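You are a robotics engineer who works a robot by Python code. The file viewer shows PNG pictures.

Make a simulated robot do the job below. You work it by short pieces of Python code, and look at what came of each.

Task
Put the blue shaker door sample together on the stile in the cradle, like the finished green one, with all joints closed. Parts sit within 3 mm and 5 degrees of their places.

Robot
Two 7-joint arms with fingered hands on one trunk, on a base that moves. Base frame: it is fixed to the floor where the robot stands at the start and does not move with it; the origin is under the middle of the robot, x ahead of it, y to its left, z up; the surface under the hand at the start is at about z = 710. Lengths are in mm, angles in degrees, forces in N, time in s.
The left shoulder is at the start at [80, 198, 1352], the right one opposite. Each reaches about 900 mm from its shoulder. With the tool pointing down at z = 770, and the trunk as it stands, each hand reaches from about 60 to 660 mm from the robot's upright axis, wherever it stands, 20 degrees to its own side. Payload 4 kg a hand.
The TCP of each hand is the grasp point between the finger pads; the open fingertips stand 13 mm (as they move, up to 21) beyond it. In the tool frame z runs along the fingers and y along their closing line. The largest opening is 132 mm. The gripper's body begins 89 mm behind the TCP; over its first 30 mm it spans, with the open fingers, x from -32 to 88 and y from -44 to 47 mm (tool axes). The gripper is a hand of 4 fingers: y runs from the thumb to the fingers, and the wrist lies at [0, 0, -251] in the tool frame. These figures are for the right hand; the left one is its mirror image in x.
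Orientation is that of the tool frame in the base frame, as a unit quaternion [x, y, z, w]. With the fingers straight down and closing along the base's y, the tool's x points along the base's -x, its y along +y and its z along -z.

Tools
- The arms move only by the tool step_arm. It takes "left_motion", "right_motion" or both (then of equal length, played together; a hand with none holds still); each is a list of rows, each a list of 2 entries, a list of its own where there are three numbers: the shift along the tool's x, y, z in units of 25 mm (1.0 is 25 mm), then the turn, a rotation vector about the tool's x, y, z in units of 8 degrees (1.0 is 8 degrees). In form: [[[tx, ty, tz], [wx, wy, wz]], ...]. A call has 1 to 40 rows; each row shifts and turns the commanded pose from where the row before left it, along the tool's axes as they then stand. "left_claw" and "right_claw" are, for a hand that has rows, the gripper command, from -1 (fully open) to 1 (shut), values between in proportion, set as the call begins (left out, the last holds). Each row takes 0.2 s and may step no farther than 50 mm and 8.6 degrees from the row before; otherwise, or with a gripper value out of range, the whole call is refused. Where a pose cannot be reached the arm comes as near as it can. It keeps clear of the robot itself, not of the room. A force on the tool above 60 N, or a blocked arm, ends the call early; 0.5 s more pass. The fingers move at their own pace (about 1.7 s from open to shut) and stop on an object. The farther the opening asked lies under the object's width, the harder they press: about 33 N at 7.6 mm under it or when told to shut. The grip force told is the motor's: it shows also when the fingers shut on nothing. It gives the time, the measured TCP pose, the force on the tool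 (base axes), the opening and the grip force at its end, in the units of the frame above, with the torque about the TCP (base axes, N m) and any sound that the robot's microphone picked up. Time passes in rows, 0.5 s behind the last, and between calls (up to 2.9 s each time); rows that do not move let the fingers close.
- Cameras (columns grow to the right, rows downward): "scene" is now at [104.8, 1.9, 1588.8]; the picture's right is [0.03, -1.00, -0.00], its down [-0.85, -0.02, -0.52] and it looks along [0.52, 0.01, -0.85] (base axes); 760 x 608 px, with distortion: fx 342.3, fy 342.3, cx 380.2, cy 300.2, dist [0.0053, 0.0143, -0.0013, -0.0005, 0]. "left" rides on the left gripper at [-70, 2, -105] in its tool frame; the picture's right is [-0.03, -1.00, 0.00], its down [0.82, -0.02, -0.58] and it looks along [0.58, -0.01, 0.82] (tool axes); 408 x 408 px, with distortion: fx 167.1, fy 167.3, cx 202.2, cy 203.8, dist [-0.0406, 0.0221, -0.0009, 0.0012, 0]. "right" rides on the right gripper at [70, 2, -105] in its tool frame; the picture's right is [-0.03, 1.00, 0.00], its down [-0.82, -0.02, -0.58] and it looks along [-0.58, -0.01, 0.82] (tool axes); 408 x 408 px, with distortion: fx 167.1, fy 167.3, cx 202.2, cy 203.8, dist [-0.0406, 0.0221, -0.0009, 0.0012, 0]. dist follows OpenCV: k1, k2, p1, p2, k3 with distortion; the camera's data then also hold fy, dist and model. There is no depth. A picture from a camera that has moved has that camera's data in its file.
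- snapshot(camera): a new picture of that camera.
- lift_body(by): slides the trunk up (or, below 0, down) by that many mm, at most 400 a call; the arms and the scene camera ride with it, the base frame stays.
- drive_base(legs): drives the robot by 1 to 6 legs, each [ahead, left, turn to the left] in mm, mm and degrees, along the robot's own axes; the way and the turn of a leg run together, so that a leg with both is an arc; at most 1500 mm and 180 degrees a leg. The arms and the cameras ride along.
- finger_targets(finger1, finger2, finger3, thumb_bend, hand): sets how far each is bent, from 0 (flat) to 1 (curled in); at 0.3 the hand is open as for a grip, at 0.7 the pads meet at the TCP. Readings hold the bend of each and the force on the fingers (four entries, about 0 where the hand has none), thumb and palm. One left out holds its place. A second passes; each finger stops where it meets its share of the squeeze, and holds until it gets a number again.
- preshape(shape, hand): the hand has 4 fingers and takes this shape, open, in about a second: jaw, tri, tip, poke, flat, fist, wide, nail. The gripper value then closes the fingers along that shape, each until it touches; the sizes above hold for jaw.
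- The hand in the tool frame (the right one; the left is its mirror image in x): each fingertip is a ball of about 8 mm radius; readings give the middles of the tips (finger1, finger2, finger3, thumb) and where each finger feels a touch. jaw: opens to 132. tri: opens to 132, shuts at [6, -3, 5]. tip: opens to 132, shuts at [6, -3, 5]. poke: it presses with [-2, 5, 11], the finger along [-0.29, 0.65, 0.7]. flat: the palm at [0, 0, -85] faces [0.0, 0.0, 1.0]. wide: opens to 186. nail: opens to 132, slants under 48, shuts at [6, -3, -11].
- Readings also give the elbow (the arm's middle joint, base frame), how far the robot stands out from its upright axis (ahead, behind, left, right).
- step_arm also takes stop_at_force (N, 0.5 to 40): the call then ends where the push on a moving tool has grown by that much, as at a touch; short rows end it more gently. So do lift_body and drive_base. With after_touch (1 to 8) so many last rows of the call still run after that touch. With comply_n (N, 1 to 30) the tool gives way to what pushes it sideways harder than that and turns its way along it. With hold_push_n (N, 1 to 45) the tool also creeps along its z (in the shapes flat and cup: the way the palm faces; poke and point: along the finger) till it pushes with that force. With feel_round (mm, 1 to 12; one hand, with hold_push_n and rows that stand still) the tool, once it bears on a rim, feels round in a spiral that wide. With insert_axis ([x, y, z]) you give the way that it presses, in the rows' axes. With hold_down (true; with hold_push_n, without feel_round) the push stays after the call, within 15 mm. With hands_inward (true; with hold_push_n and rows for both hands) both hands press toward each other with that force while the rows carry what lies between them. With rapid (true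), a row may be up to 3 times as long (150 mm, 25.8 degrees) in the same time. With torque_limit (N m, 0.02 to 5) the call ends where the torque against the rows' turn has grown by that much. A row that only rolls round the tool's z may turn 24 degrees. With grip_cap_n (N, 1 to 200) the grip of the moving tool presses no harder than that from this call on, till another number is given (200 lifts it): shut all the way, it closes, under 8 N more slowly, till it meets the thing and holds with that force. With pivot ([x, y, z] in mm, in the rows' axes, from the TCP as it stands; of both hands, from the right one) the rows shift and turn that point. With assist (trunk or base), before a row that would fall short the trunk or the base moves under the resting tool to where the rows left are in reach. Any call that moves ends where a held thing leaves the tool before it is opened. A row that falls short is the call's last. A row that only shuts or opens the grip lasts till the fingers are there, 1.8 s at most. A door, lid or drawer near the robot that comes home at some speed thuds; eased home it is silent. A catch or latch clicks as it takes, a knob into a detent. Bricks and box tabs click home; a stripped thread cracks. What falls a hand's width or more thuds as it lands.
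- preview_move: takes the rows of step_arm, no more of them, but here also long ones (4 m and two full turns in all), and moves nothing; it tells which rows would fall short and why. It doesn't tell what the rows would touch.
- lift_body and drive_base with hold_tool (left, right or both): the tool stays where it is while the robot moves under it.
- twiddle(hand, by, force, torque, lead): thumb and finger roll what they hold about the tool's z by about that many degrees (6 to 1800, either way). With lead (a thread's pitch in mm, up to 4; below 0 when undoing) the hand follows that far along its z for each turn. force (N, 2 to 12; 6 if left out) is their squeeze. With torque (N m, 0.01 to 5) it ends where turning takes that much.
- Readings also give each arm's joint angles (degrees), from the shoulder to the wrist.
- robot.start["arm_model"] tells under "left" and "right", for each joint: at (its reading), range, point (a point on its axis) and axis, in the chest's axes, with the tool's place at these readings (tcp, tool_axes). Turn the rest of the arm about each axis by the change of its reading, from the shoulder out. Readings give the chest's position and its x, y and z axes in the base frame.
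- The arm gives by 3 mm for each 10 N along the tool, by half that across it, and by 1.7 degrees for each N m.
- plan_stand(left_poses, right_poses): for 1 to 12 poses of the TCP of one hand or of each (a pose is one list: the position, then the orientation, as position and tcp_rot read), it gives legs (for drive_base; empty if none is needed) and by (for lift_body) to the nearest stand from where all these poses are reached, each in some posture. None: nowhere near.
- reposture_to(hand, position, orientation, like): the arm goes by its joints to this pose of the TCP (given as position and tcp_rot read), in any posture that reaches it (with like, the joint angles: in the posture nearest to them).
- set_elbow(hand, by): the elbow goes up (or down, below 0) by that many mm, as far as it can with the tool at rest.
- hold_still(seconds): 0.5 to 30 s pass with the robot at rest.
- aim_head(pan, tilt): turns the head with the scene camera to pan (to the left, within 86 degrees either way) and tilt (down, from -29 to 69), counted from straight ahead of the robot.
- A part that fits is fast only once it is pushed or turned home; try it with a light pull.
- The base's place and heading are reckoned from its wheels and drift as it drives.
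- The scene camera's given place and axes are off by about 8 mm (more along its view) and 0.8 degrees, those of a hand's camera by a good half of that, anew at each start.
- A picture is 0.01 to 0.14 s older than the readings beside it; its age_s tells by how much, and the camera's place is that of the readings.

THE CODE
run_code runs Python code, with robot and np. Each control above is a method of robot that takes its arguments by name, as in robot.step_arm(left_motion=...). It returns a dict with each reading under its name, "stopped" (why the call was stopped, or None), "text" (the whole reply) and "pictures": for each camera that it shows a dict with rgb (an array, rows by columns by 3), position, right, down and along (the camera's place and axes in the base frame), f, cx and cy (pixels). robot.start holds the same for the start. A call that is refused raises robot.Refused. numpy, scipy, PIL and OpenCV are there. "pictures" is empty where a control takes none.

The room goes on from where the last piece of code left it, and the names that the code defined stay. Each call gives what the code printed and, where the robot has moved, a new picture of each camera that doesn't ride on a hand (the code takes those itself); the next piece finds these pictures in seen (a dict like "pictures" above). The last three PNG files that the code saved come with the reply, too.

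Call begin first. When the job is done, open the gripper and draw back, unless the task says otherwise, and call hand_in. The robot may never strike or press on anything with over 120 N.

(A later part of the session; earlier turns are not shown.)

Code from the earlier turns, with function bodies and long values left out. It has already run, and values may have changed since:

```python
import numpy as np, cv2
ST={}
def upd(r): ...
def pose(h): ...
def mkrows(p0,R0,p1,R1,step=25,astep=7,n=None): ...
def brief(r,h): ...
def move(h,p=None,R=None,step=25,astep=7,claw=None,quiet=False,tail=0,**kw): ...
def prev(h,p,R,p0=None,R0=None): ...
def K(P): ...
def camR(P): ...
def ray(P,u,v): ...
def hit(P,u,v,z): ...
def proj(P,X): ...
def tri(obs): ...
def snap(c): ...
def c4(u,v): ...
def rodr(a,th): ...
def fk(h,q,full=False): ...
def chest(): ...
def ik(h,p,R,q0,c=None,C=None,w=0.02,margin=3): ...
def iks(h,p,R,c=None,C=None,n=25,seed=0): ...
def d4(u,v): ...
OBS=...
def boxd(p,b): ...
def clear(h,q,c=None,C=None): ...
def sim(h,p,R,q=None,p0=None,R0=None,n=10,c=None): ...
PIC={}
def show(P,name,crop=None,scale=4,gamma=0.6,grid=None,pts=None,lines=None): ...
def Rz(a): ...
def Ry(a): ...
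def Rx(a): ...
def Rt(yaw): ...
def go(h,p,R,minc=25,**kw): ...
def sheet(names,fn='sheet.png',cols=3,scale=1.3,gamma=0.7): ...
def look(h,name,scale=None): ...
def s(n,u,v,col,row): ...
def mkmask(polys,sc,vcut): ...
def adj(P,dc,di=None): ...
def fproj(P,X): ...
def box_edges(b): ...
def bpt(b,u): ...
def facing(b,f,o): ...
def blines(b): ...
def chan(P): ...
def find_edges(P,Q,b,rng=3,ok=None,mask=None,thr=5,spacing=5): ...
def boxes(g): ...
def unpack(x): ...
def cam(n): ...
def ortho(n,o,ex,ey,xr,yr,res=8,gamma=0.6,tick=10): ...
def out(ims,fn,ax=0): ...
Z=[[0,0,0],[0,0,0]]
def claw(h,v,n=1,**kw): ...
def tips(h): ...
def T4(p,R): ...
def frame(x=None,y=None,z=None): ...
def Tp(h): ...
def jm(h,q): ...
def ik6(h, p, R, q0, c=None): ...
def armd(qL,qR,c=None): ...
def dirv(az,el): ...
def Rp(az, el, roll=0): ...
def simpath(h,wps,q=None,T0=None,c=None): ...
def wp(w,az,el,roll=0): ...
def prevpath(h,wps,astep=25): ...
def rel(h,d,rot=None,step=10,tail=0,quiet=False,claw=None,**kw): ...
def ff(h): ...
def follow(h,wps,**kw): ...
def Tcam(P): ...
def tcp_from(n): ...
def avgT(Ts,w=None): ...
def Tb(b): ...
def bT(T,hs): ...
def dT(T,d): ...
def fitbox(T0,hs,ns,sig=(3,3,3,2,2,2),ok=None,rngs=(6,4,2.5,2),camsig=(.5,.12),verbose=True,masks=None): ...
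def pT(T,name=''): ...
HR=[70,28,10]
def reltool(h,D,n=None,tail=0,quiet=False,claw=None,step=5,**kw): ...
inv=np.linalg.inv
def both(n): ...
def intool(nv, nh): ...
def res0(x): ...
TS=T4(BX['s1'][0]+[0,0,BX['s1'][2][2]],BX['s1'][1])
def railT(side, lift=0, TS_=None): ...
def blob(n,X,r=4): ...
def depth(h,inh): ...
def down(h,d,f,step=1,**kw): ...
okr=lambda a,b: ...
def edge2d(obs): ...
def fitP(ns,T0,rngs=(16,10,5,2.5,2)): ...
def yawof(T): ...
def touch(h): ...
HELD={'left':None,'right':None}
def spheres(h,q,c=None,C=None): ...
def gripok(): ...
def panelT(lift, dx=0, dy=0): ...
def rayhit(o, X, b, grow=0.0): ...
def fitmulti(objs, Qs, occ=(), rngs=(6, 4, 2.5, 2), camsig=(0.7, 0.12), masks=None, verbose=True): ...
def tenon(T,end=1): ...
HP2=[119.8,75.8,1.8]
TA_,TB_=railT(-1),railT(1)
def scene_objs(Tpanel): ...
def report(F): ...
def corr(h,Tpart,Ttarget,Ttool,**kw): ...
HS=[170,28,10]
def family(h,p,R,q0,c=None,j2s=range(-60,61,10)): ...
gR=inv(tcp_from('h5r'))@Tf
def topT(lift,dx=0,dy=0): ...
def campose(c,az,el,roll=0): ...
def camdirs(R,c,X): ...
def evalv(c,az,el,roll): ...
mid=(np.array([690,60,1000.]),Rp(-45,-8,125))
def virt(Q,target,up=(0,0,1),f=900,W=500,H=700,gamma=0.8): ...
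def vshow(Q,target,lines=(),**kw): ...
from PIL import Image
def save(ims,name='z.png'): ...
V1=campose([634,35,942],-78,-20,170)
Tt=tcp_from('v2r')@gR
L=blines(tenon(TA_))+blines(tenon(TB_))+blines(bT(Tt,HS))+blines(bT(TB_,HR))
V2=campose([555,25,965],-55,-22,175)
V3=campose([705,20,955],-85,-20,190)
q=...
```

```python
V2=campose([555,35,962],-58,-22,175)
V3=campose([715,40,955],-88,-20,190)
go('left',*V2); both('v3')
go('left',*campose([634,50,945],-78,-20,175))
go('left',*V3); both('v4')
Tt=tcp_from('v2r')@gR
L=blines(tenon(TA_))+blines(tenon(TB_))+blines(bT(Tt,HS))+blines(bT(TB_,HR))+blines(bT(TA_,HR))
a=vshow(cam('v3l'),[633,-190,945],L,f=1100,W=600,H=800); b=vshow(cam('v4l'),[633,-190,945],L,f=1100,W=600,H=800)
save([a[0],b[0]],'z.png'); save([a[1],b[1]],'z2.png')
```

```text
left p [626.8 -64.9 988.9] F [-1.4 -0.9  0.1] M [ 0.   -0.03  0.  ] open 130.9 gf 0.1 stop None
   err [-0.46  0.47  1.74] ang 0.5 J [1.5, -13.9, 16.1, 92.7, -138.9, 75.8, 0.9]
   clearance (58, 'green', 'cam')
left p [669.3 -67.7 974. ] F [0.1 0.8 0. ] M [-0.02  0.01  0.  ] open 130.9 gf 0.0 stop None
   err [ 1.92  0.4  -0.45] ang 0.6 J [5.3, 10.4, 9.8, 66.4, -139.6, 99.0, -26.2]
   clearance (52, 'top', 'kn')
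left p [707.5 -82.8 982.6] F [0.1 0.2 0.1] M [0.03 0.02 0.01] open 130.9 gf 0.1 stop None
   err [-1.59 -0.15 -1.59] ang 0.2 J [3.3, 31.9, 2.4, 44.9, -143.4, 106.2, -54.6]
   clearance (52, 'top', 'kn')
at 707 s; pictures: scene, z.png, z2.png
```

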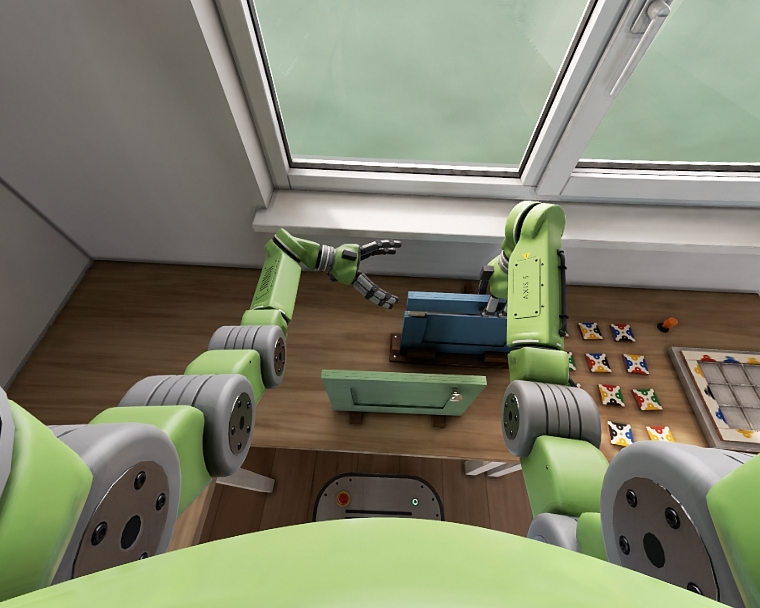

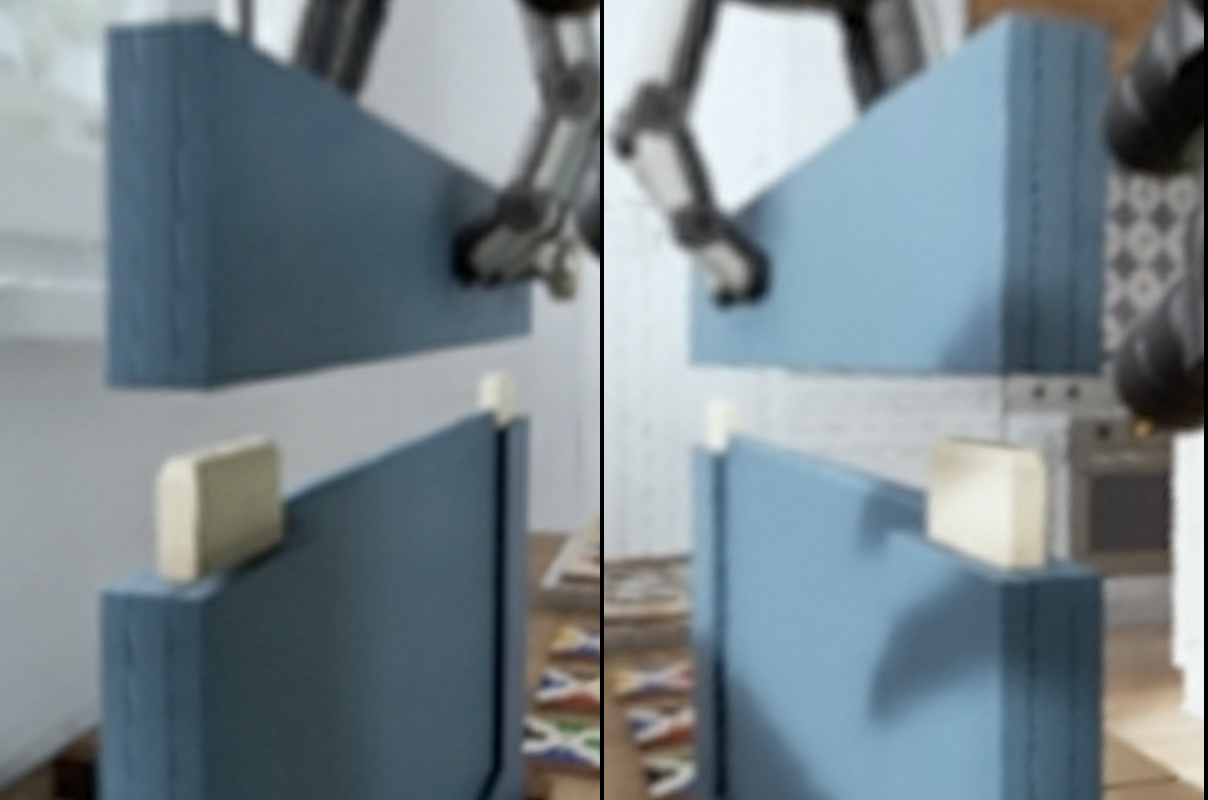

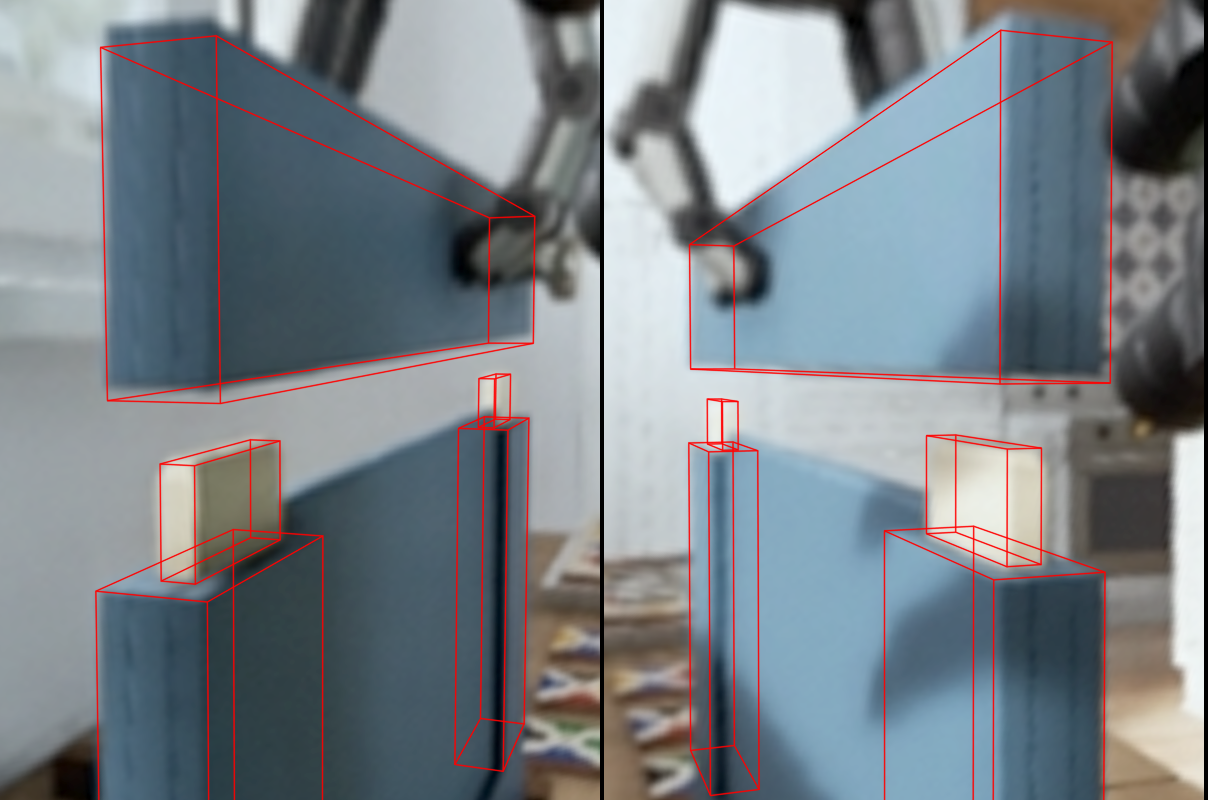

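```python
def fit_top(ns,Tt,verbose=True):
    objs={'T':dict(T=Tt,hs=HS,sig=(3,3,3,2,1,1)),'A':dict(T=TA_,hs=HR,sig=(.7,1.5,1.5,1,1,1),ok=okr),'B':dict(T=TB_,hs=HR,sig=(.7,1.5,1.5,1,1,1),ok=okr),
      'P':dict(T=TS@T4([0,0,70.5],frame(x=[1,0,0],y=[0,0,1])),hs=HP2,sig=(1,1,1,1,1,1),views=[])}
    F,Qs=fitmulti(objs,[cam(n) for n in ns],rngs=(4,3,2,1.5),verbose=verbose)
    iS=inv(TS)
    a=(iS@F['A']@[70,0,0,1])[:3]; b=(iS@F['B']@[70,0,0,1])[:3]
    ta=(iS@F['T']@[142,-28,0,1])[:3]; tb=(iS@F['T']@[-142,-28,0,1])[:3]
    print('A top',a,'stile there',ta,'diff',ta-a); print('B top',b,'stile there',tb,'diff',tb-b); print('roll',np.degrees((iS@F['T'])[1,1]))
    return F,Qs
F,Qs=fit_top(['v2l','v3l','v4l'],topT(33))
L=blines(bT(F['T'],HS))+blines(bT(F['B'],HR))+blines(bT(F['A'],HR))
save([vshow(Qs[0],[633,-130,945],L,f=1100,W=300,H=800)[1]]+[vshow(Q,[633,-190,945],L,f=1100,W=600,H=800)[1] for Q in Qs[1:]])
```

```text
[(0, 'T', 87, 0.4), (0, 'B', 50, 0.24), (1, 'T', 152, 0.18), (1, 'A', 49, 0.1), (1, 'B', 37, 0.19), (2, 'T', 221, 0.13), (2, 'A', 50, 0.12), (2, 'B', 35, 0.07)]
A top [-142.4     0.22  139.71] stile there [-145.17    0.54  177.49] diff [-2.76  0.32 37.78]
B top [140.84  -0.31 140.39] stile there [138.82   0.19 174.5 ] diff [-2.03  0.5  34.1 ]
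roll 0.7815400804025419
at 707 s; pictures: z.png
```

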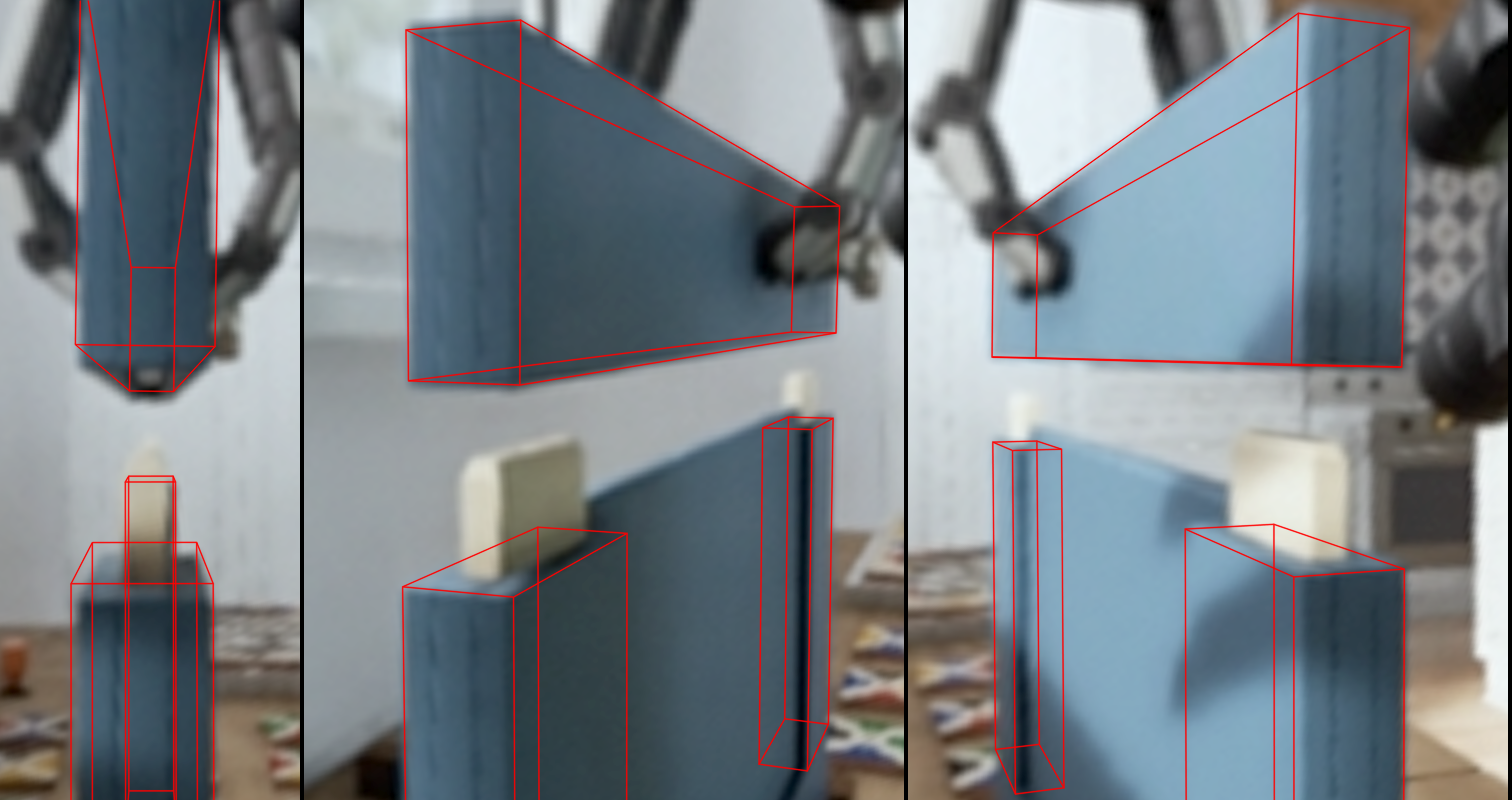

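```python
Tcur=F['T'].copy()
# level about the stile's centre, shift along the door
Tr=avgT([tcp_from('v2r'),tcp_from('v3r'),tcp_from('v4r'),Tp('right')])
Dw=TS@T4([1.4,0,-8]+(inv(TS)@Tcur)[:3,3],Ry(-0.7))@T4(-(inv(TS)@Tcur)[:3,3],np.eye(3))@inv(TS)
print(inv(TS)@Dw@Tcur)
D=inv(Tr)@Dw@Tr; print(D)
reltool('right',D,n=4,stop_at_force=2,tail=1)
both('w4')
go('left',*campose([634,45,945],-78,-20,175)); both('w2')
go('left',*V2); both('w3')
F,Qs=fit_top(['w3l','w4l'],Dw@Tcur)
L=blines(bT(F['T'],HS))+blines(bT(F['B'],HR))+blines(bT(F['A'],HR))
save([vshow(cam('w2l'),[633,-130,945],L,f=1100,W=300,H=800)[0]]+[vshow(Q,[633,-190,945],L,f=1100,W=600,H=800)[0] for Q in Qs])
```

```text
[[ -1.    -0.     0.    -1.48]
 [  0.     0.01   1.     0.75]
 [ -0.     1.    -0.01 195.99]
 [  0.     0.     0.     1.  ]]
[[ 1.   -0.   -0.01 -1.31]
 [ 0.    1.   -0.    0.11]
 [ 0.01  0.    1.    8.23]
 [ 0.    0.    0.    1.  ]]
right p [ 630.  -308.5  976.2] F [ 0.2  0.2 -1.3] M [-0.07 -0.03  0.03] open 14.6 gf 33.2 stop None
left p [666.5 -74.1 973.4] F [-0.5 -0.2 -0.2] M [0.   0.01 0.01] open 130.9 gf 0.0 stop None
   err [-0.88 -1.   -1.05] ang 0.5 J [4.3, 9.6, 10.8, 66.8, -139.9, 97.7, -25.2]
   clearance (47, 'top', 'kn')
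left p [627.9 -64.1 988.6] F [-0.2  0.3 -0.6] M [-0.02  0.   -0.01] open 130.9 gf 0.1 stop None
   err [0.64 1.27 1.44] ang 0.5 J [1.8, -14.3, 17.8, 91.4, -138.9, 76.3, 0.9]
   clearance (59, 'green', 'cam')
[(0, 'T', 143, 0.17), (0, 'A', 48, 0.08), (0, 'B', 35, 0.31), (1, 'T', 216, 0.16), (1, 'A', 50, 0.19), (1, 'B', 35, 0.09)]
A top [-142.53    0.93  139.63] stile there [-142.9    -0.32  165.42] diff [-0.36 -1.25 25.79]
B top [141.32  -0.04 139.89] stile there [141.09   0.43 167.67] diff [-0.23  0.47 27.78]
roll 0.9984978316406073
at 710 s; pictures: scene, z.png
```

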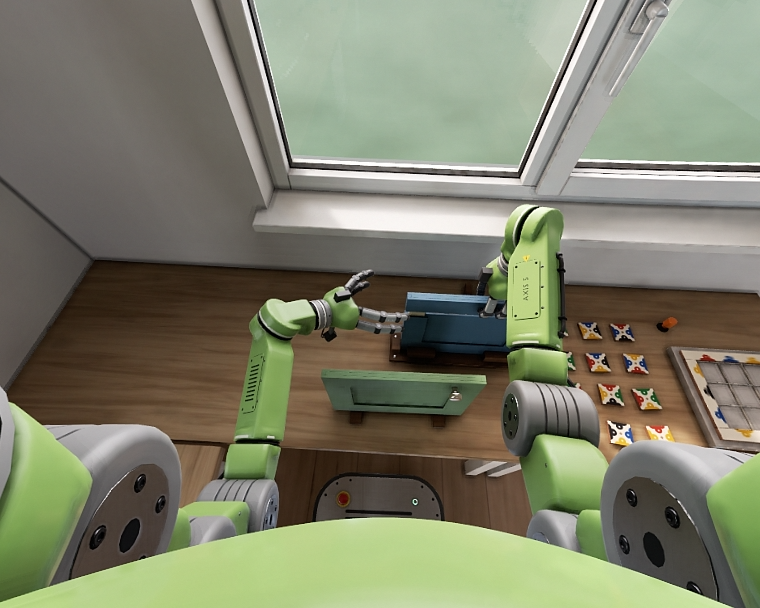

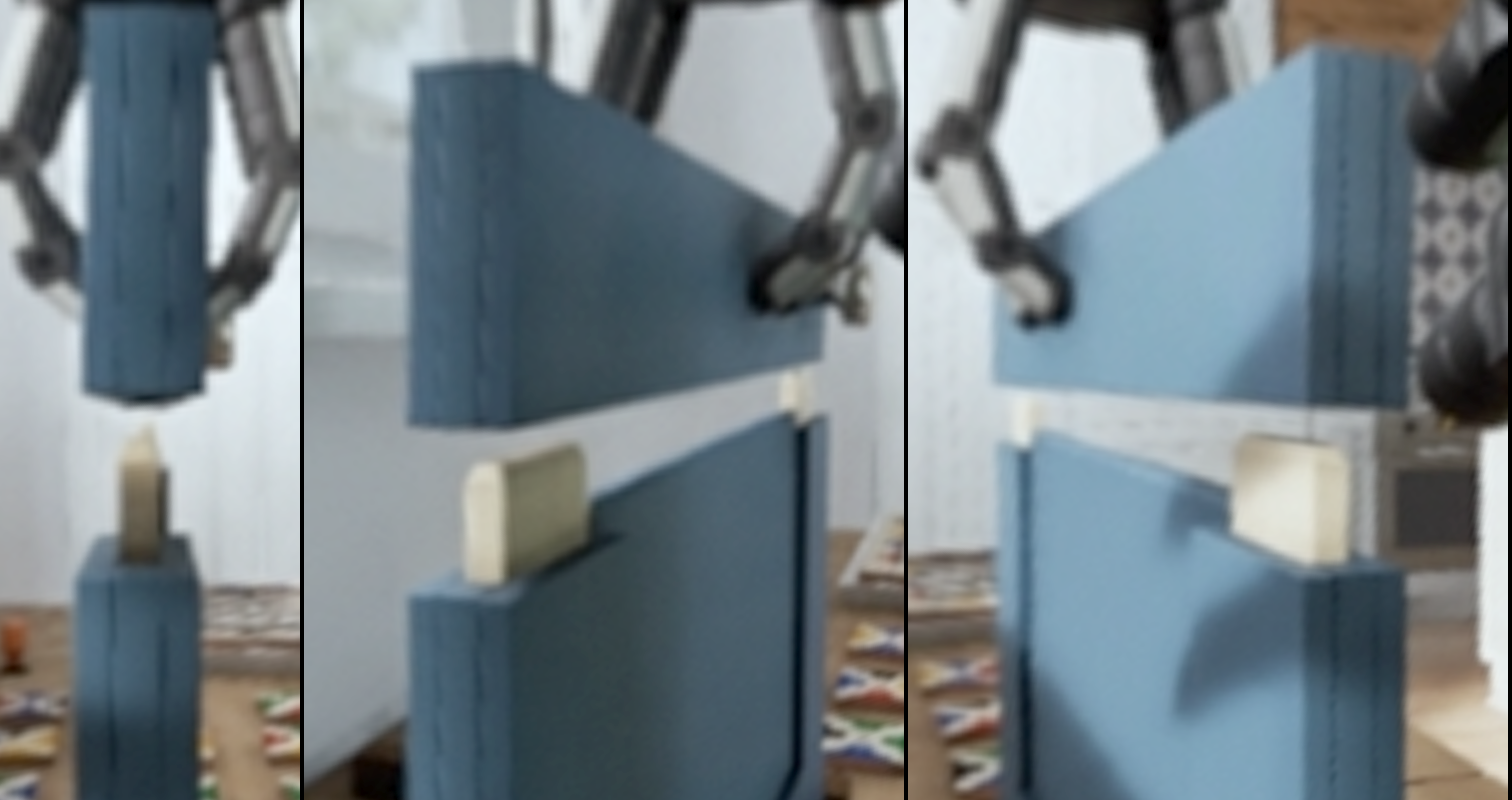

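```python
Tcur=F['T'].copy(); cS=(inv(TS)@Tcur)[:3,3]
Tr=avgT([tcp_from('w2r'),tcp_from('w3r'),tcp_from('w4r'),Tp('right')])
Dw=TS@T4(np.array([0.3,0.4,-2.5])+cS,Rz(-0.33)@Ry(0.3))@T4(-cS,np.eye(3))@inv(TS)
print(inv(TS)@Dw@Tcur@[142,-28,0,1],inv(TS)@Dw@Tcur@[-142,-28,0,1])
D=inv(Tr)@Dw@Tr
reltool('right',D,n=3,stop_at_force=2,tail=2); print(ST['right_mean force'])
both('x3')
go('left',*campose([634,45,945],-78,-20,175)); both('x2')
save([vshow(cam('x2l'),[633,-130,935],L,f=2000,W=400,H=700)[0],vshow(cam('x3l'),[633,-190,940],L,f=1400,W=700,H=700)[0]])
```

```text
[-142.75    0.9   163.66    1.  ] [141.25   0.01 164.42   1.  ]
right p [ 629.1 -307.2  974. ] F [ 1.1  0.7 -3.2] M [-0.04 -0.01  0.01] open 14.6 gf 32.9 stop None
[-0.33, -0.05, -2.97]
left p [667.9 -72.1 975.5] F [ 0.1 -0.1  0.1] M [ 0.02  0.   -0.02] open 130.9 gf 0.0 stop None
   err [0.52 1.   1.05] ang 0.5 J [4.6, 9.5, 11.3, 66.0, -139.2, 98.2, -25.9]
   clearance (48, 'top', 'kn')
at 712 s; pictures: scene, z.png
```

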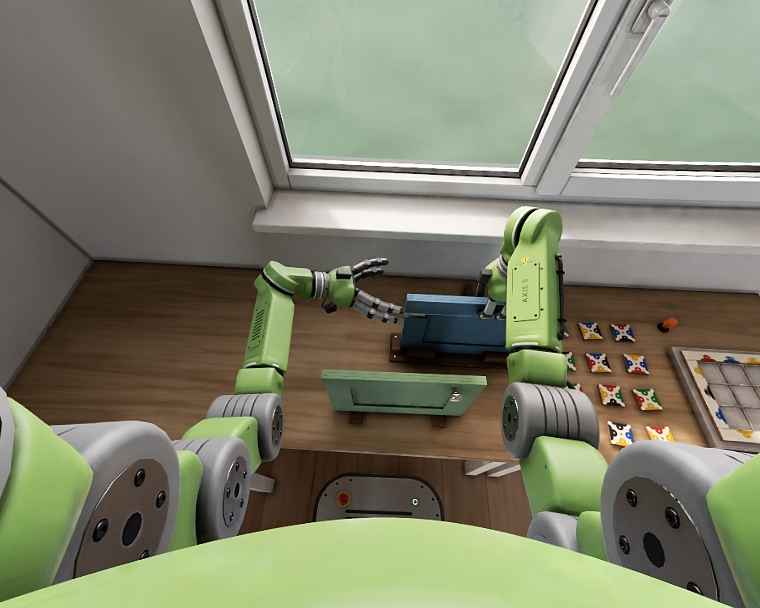

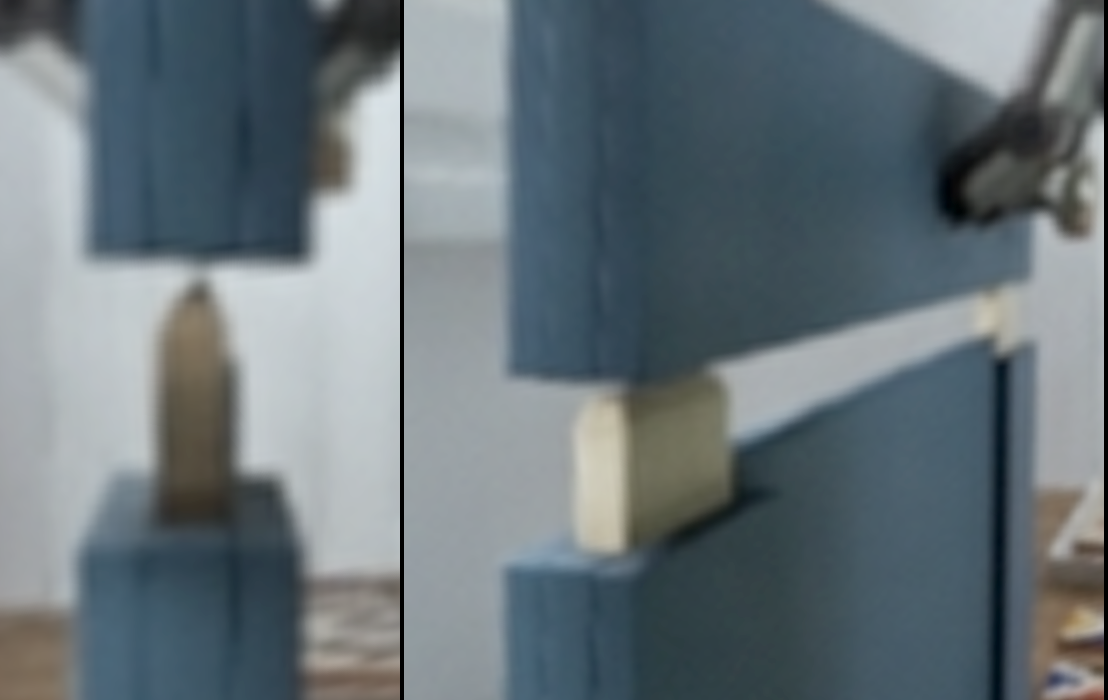

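```python
go('left',*V2,quiet=True)
r=down('right',12,3)
both('y3')
save([vshow(cam('y3l'),[633,-190,940],L,f=1400,W=800,H=700)[0]])
```

```text
clearance (58, 'top', 'kn')
z [630.7, -307.1, 961.2] F [0.1, -0.2, -2.5] M [-0.04, -0.01, -0.02] |  []
at 717 s; pictures: scene, z.png
```

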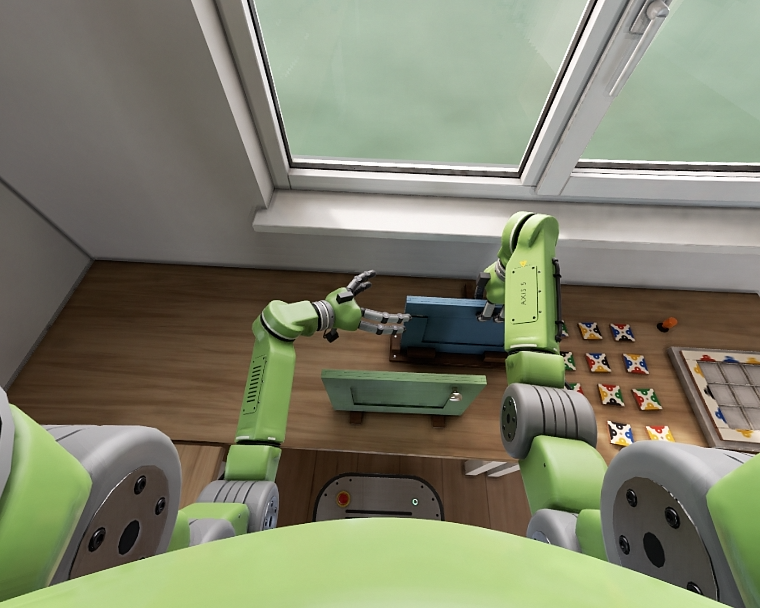

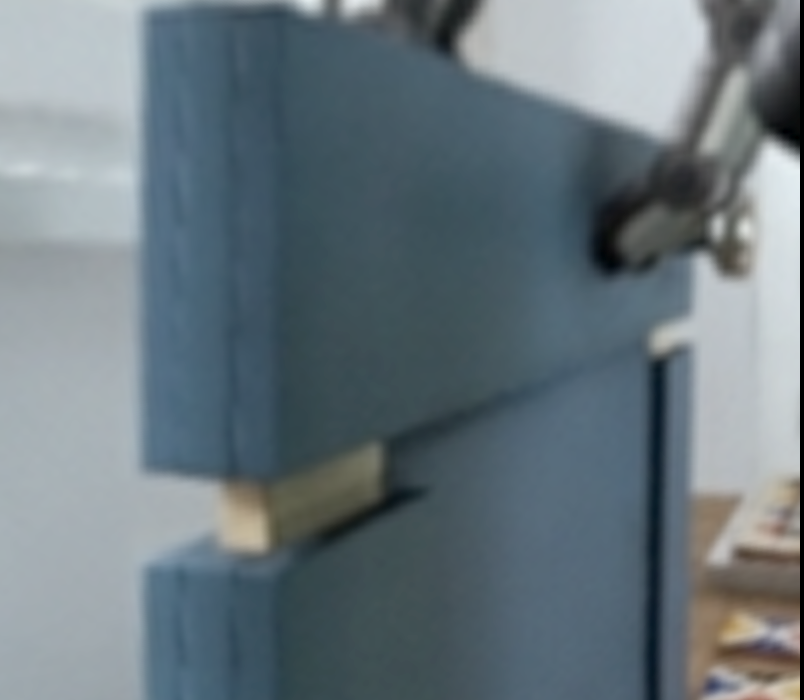

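```python
r=down('right',16,4)
both('y4')
save([vshow(cam('y4l'),[633,-190,930],L,f=1400,W=800,H=700)[0]])
```

```text
z [629.5, -308.3, 951.7] F [0.7, -0.7, -0.1] M [-0.09, 0.05, 0.0] | stopped in row 14 (right hand): the force on the tool changed by as mu []
at 721 s; pictures: scene, z.png
```

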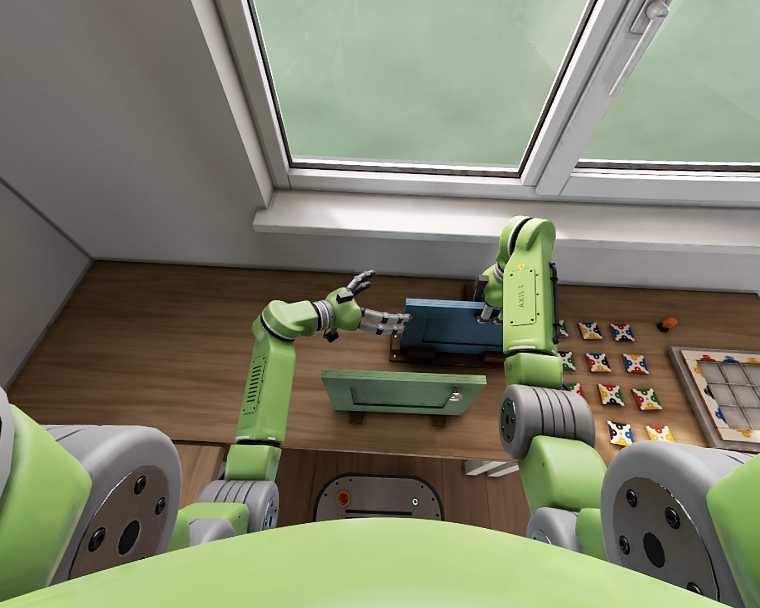

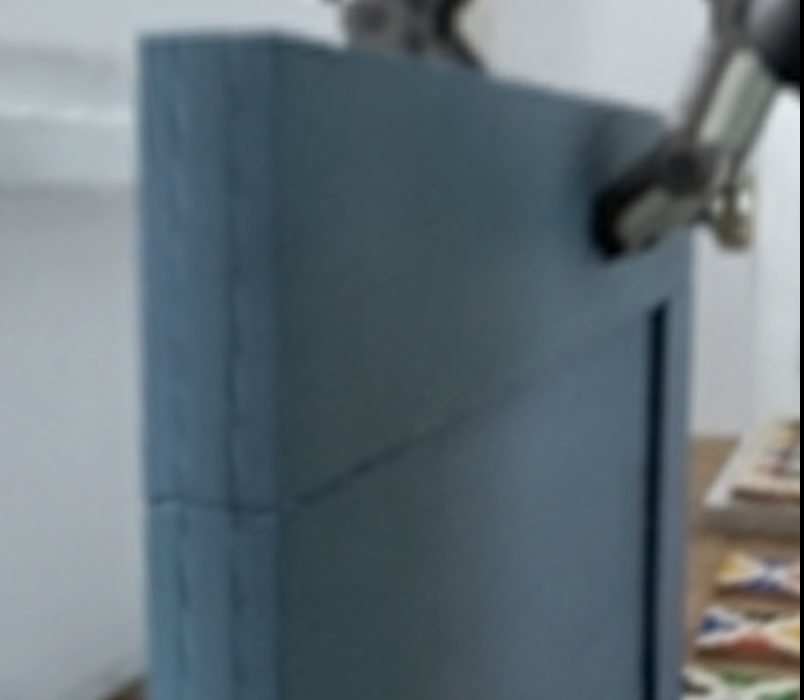

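```python
r=upd(robot.step_arm(right_motion=[Z]*10,hold_push_n=20)); brief(r,'right'); print([l for l in r['text'].split('\n') if 'push' in l or 'sound' in l])
both('y5')
r=upd(robot.step_arm(right_motion=[Z]*8,hold_push_n=1)); brief(r,'right')
both('y6')
save([vshow(cam(n),[633,-190,930],L,f=1400,W=700,H=700)[0] for n in('y5l','y6l')])
```

```text
right p [ 630.8 -305.8  950.3] F [-1.2 -3.4 16.5] M [-0.12  0.08 -0.07] open 14.9 gf 32.9 stop None
[]
right p [ 628.6 -306.1  952.4] F [ 0.4 -2.8  0.4] M [-0.06  0.01 -0.04] open 14.9 gf 33.0 stop None
at 725 s; pictures: scene, z.png
```

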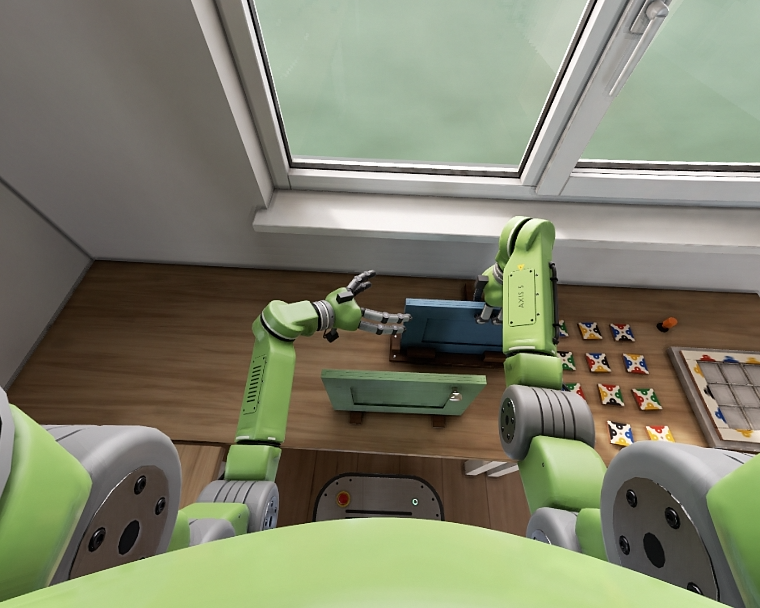

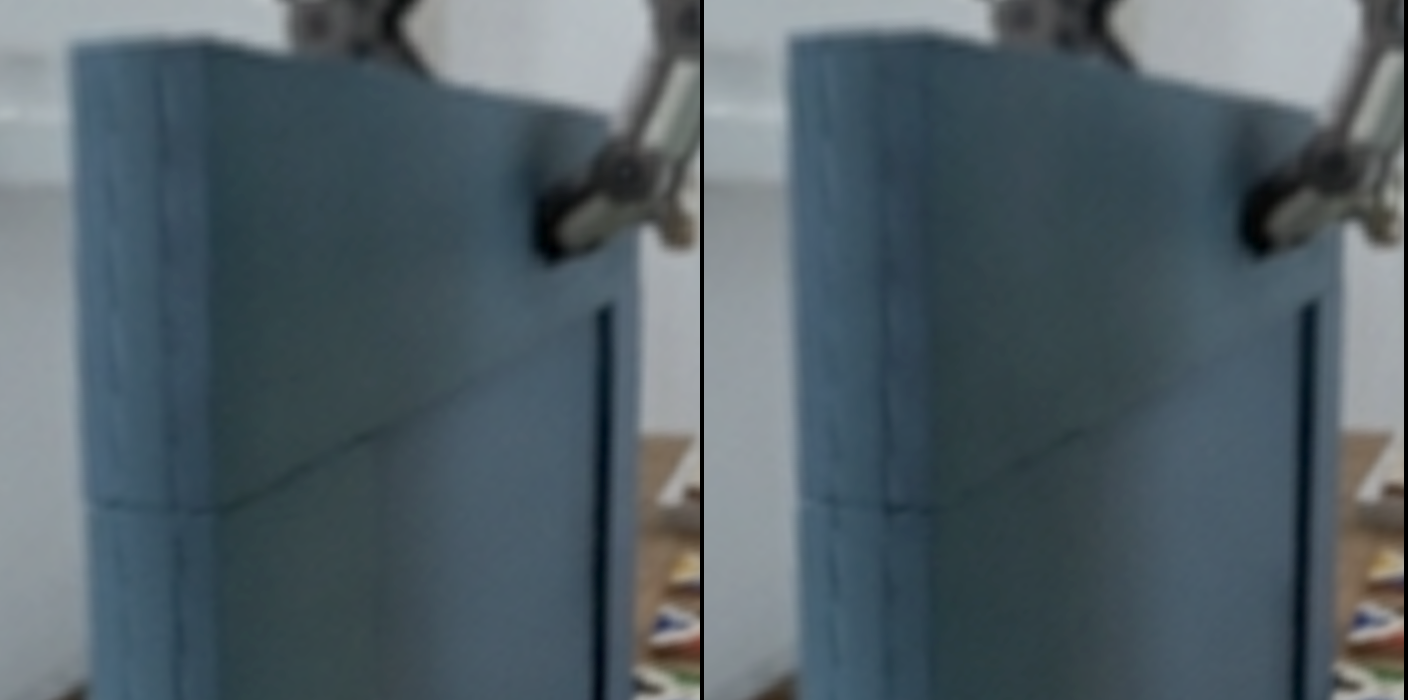

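```python
r=claw('right',0.4,2); brief(r,'right')
r=claw('right',-0.3,2); brief(r,'right'); HELD['right']=None
OBS['top']=([615,-465,915],[648,-115,977]); OBS['knob']=([585,-420,928],[622,-380,965])
r=rel('right',[0,0,70],step=10,stop_at_force=4)
both('e0'); look('scene','e0s')
L=blines(bT(topT(0),HS))+blines(bT(TB_,HR))+blines(bT(TA_,HR))
save(vshow(cam('e0l'),[633,-190,920],L,f=1200,W=700,H=800))
```

```text
right p [ 629.5 -306.9  950.3] F [ 0.2 -0.3 -0.4] M [-0.05 -0.01 -0.01] open 39.9 gf 0.0 stop None
right p [ 629.5 -307.   950.3] F [-0.5  0.7 -0.1] M [0.02 0.01 0.01] open 83.5 gf 0.1 stop None
right p [ 629.7 -306.4 1021. ] F [0.2 0.5 0.2] M [ 0.04 -0.02 -0.01] open 83.5 gf 0.1 stop None
at 731 s; pictures: scene, z.png
```

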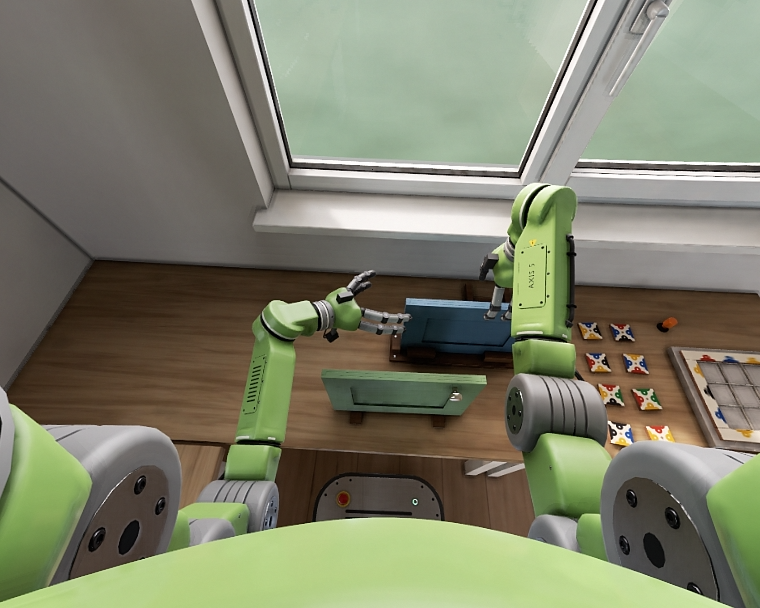

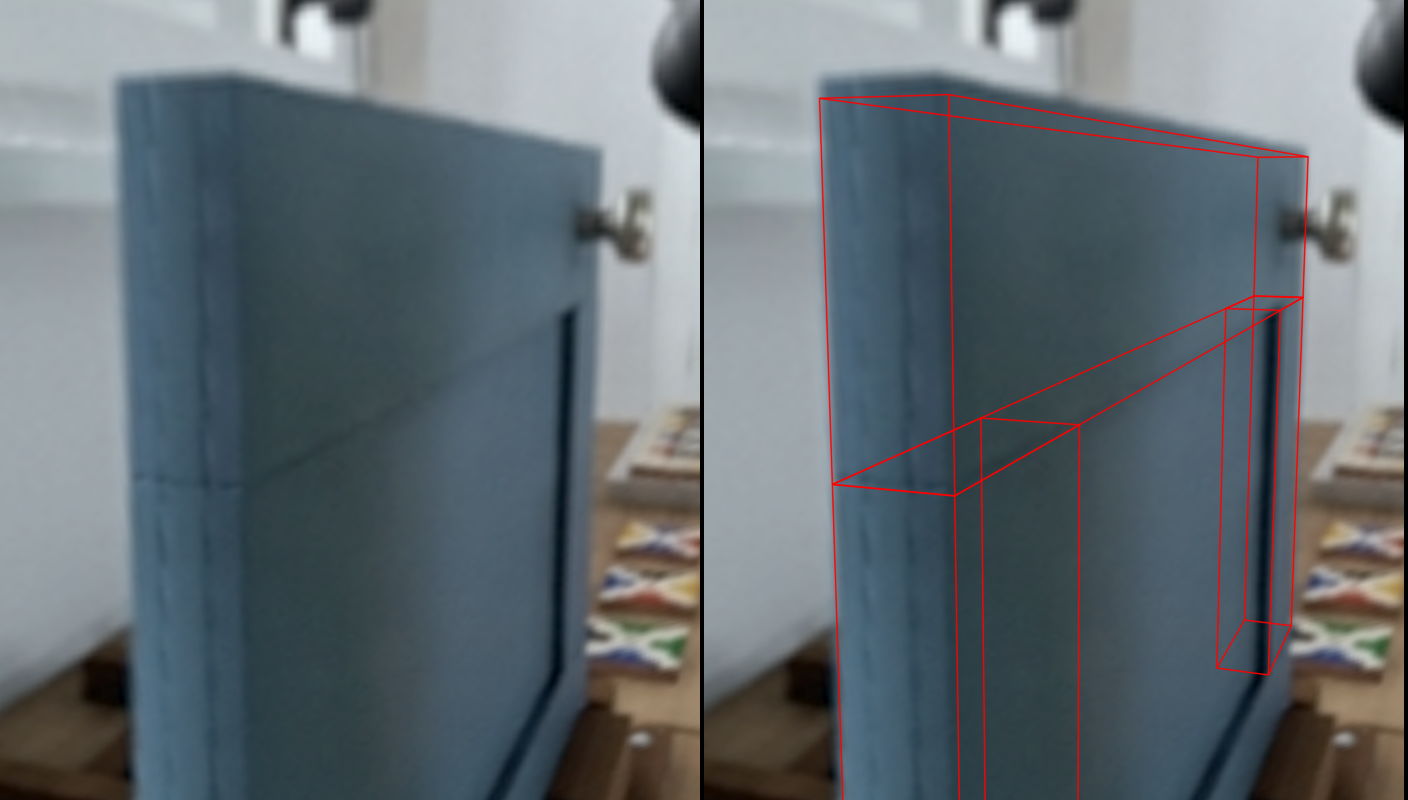

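```python
def camposeR(c,R): return (np.array(c,float)-R@np.array([70,2,-105.]),R)
Rv=Rz(-15)@Rx(22)@Rt(90)
print(Rv[:,2])
VR=camposeR([575,-640,950],Rv); print(VR[0])
W=[([620,-540,1030],Rt(80)),VR]
simpath('right',W); prevpath('right',W)
VL=campose([570,30,930],-62,-48,180)
q=simpath('left',[VL]); prevpath('left',[VL])
VL2=campose([600,40,940],-65,-15,100)
q=simpath('left',[VL2]); prevpath('left',[VL2])
```

```text
[ 0.1   0.36 -0.93]
[ 603.91 -539.83  878.87]
sim right [ 620. -540. 1030.] q [ 32.  10.  61.  34. 131. 132. -71.] maxerr 0 {}
sim right [ 603.91 -539.83  878.87] q [ 43.  32.  11.  41. 161. 115. -67.] maxerr 0 {'railA': (75, 'kn'), 'door': (75, 'kn'), 'top': (68, 'kn')}
5 every row is in reach
sim left [629.17 -77.03 898.81] q [  -8.  -25.   65.   42. -161.   71.    4.] maxerr 0 {'green': (61, 'cam'), 'railB': (47, 'kn'), 'door': (42, 'kn'), 'top': (41, 'kn')}
2 every row is in reach
sim left [706.77 -25.03 922.66] q [  10.   15.    8.   49. -124.   84.   41.] maxerr 0 {'green': (63, 'cam'), 'railB': (76, 'kn'), 'door': (74, 'kn'), 'top': (56, 'kn')}
3 every row is in reach
at 731 s; pictures: scene
```

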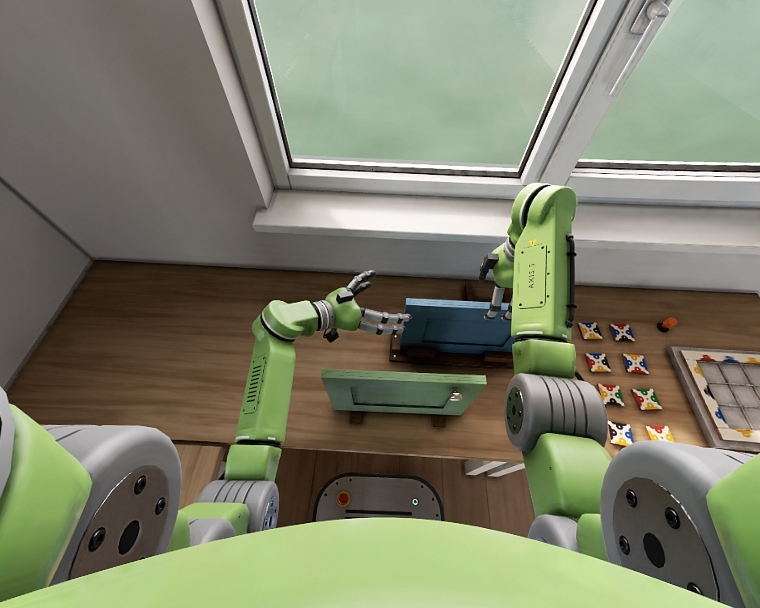

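```python
follow('right',W,claw=-1)
VL2=campose([585,45,905],-62,-22,150)
simpath('left',[VL2]); prevpath('left',[VL2])
go('left',*VL2)
both('e1'); look('scene','e1s')
save([vshow(cam('e1l'),[633,-150,850],L,f=650,W=500,H=900)[0],vshow(cam('e1r'),[628,-440,850],L,f=700,W=500,H=900)[0]])
```

```text
right p [ 620.3 -540.4 1030.5] F [-0.2 -0.8 -0.7] M [-0.04 -0.02  0.  ] open 131.3 gf 0.0 stop None
   err [ 0.3 -0.4  0.5] ang 0.6 J [32.0, 10.3, 60.7, 34.3, 130.2, 133.5, -71.5]
right p [ 602.7 -536.9  878.7] F [-0.1 -0.4 -0.6] M [0.02 0.   0.01] open 131.3 gf 0.0 stop None
   err [-1.21  2.93 -0.17] ang 0.5 J [43.1, 26.6, 25.9, 27.6, 164.1, 110.4, -65.5]
sim left [673.62 -43.43 920.95] q [   6.    2.   11.   68. -132.   78.    7.] maxerr 0 {'green': (56, 'fa'), 'railB': (59, 'kn'), 'door': (57, 'kn'), 'top': (47, 'kn')}
2 every row is in reach
left p [672.9 -41.3 921.5] F [-0.3  0.6 -0.3] M [ 0.    0.01 -0.03] open 130.9 gf 0.0 stop None
   err [-0.72  2.13  0.55] ang 0.2 J [6.2, 1.1, 11.7, 67.8, -131.9, 78.5, 6.9]
   clearance (54, 'top', 'kn')
at 737 s; pictures: scene, z.png
```

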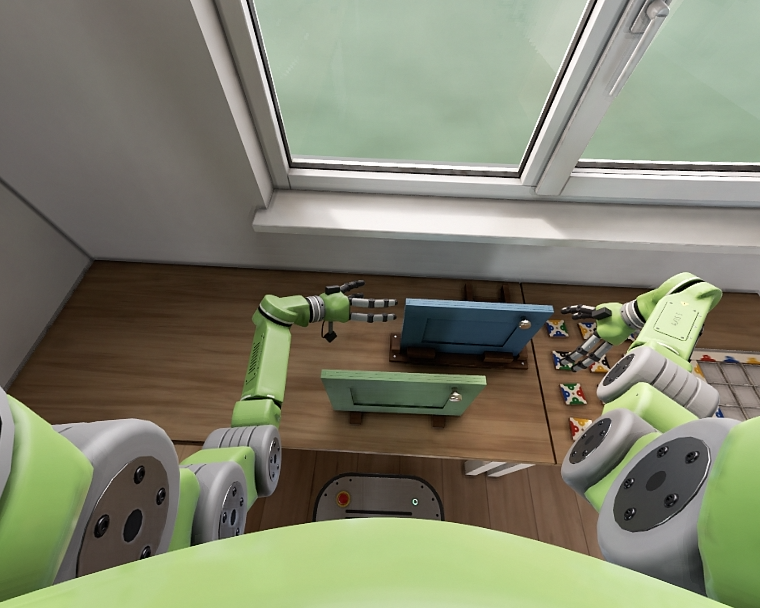

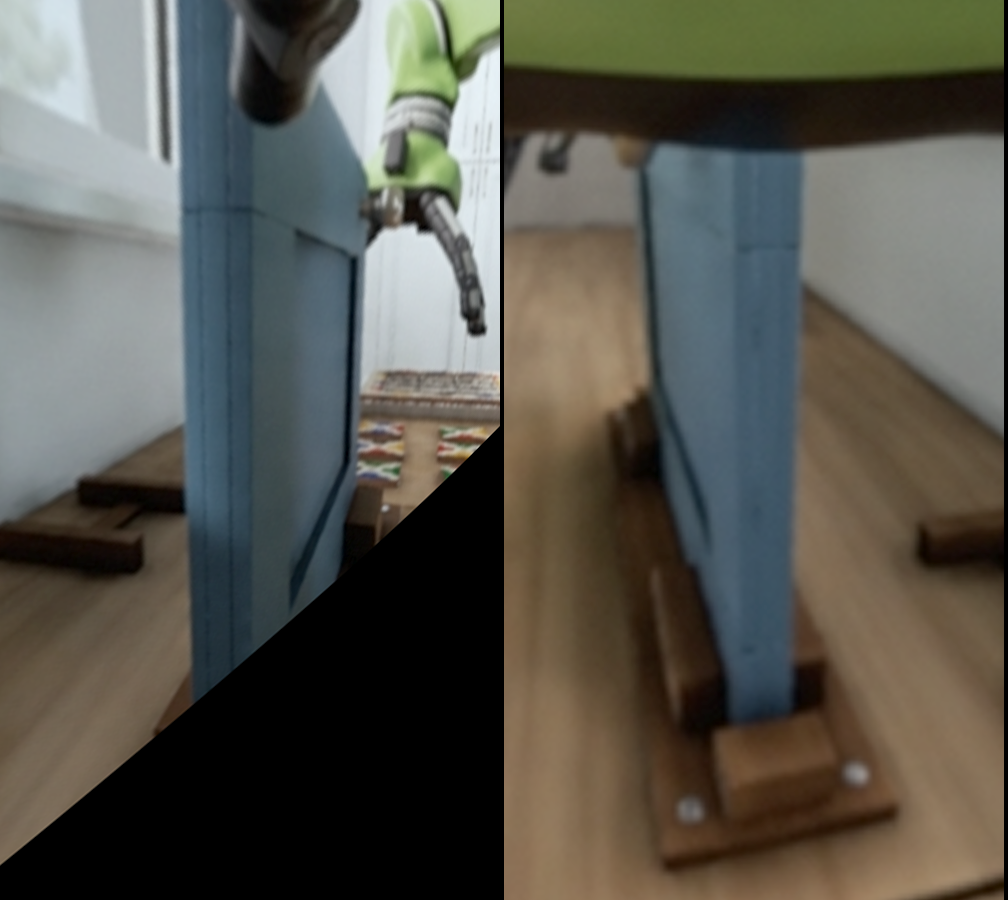

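```python
VL3=campose([595,45,890],-65,-38,140)
simpath('left',[VL3]); prevpath('left',[VL3])
go('left',*VL3)
both('e2')
L=blines(bT(topT(0),HS))+blines(bT(TB_,HR))+blines(bT(TA_,HR))
save(list(vshow(cam('e2l'),[633,-130,820],L,f=800,W=400,H=900))+[vshow(cam('e2r'),[628,-440,850],L,f=700,W=400,H=900)[1]],'z.png')
im=PIC['e1s']['rgb'][280:435,305:570]; Image.fromarray((255*(cv2.resize(im,None,fx=5,fy=5,interpolation=cv2.INTER_CUBIC)/255.)**0.7).astype(np.uint8)).save('z2.png')
```

```text
sim left [685.75 -39.53 866.6 ] q [   2.    8.   12.   60. -149.   78.   24.] maxerr 0 {'green': (52, 'fa'), 'railB': (43, 'kn'), 'door': (43, 'kn'), 'top': (42, 'kn')}
1 every row is in reach
left p [686.2 -41.  864.9] F [-0.1  0.1 -1.6] M [ 0.02  0.01 -0.01] open 130.9 gf 0.1 stop None
   err [ 0.45 -1.47 -1.7 ] ang 0.3 J [1.9, 7.7, 12.4, 59.5, -149.1, 77.1, 24.2]
   clearance (40, 'top', 'kn')
at 738 s; pictures: scene, z.png, z2.png
```

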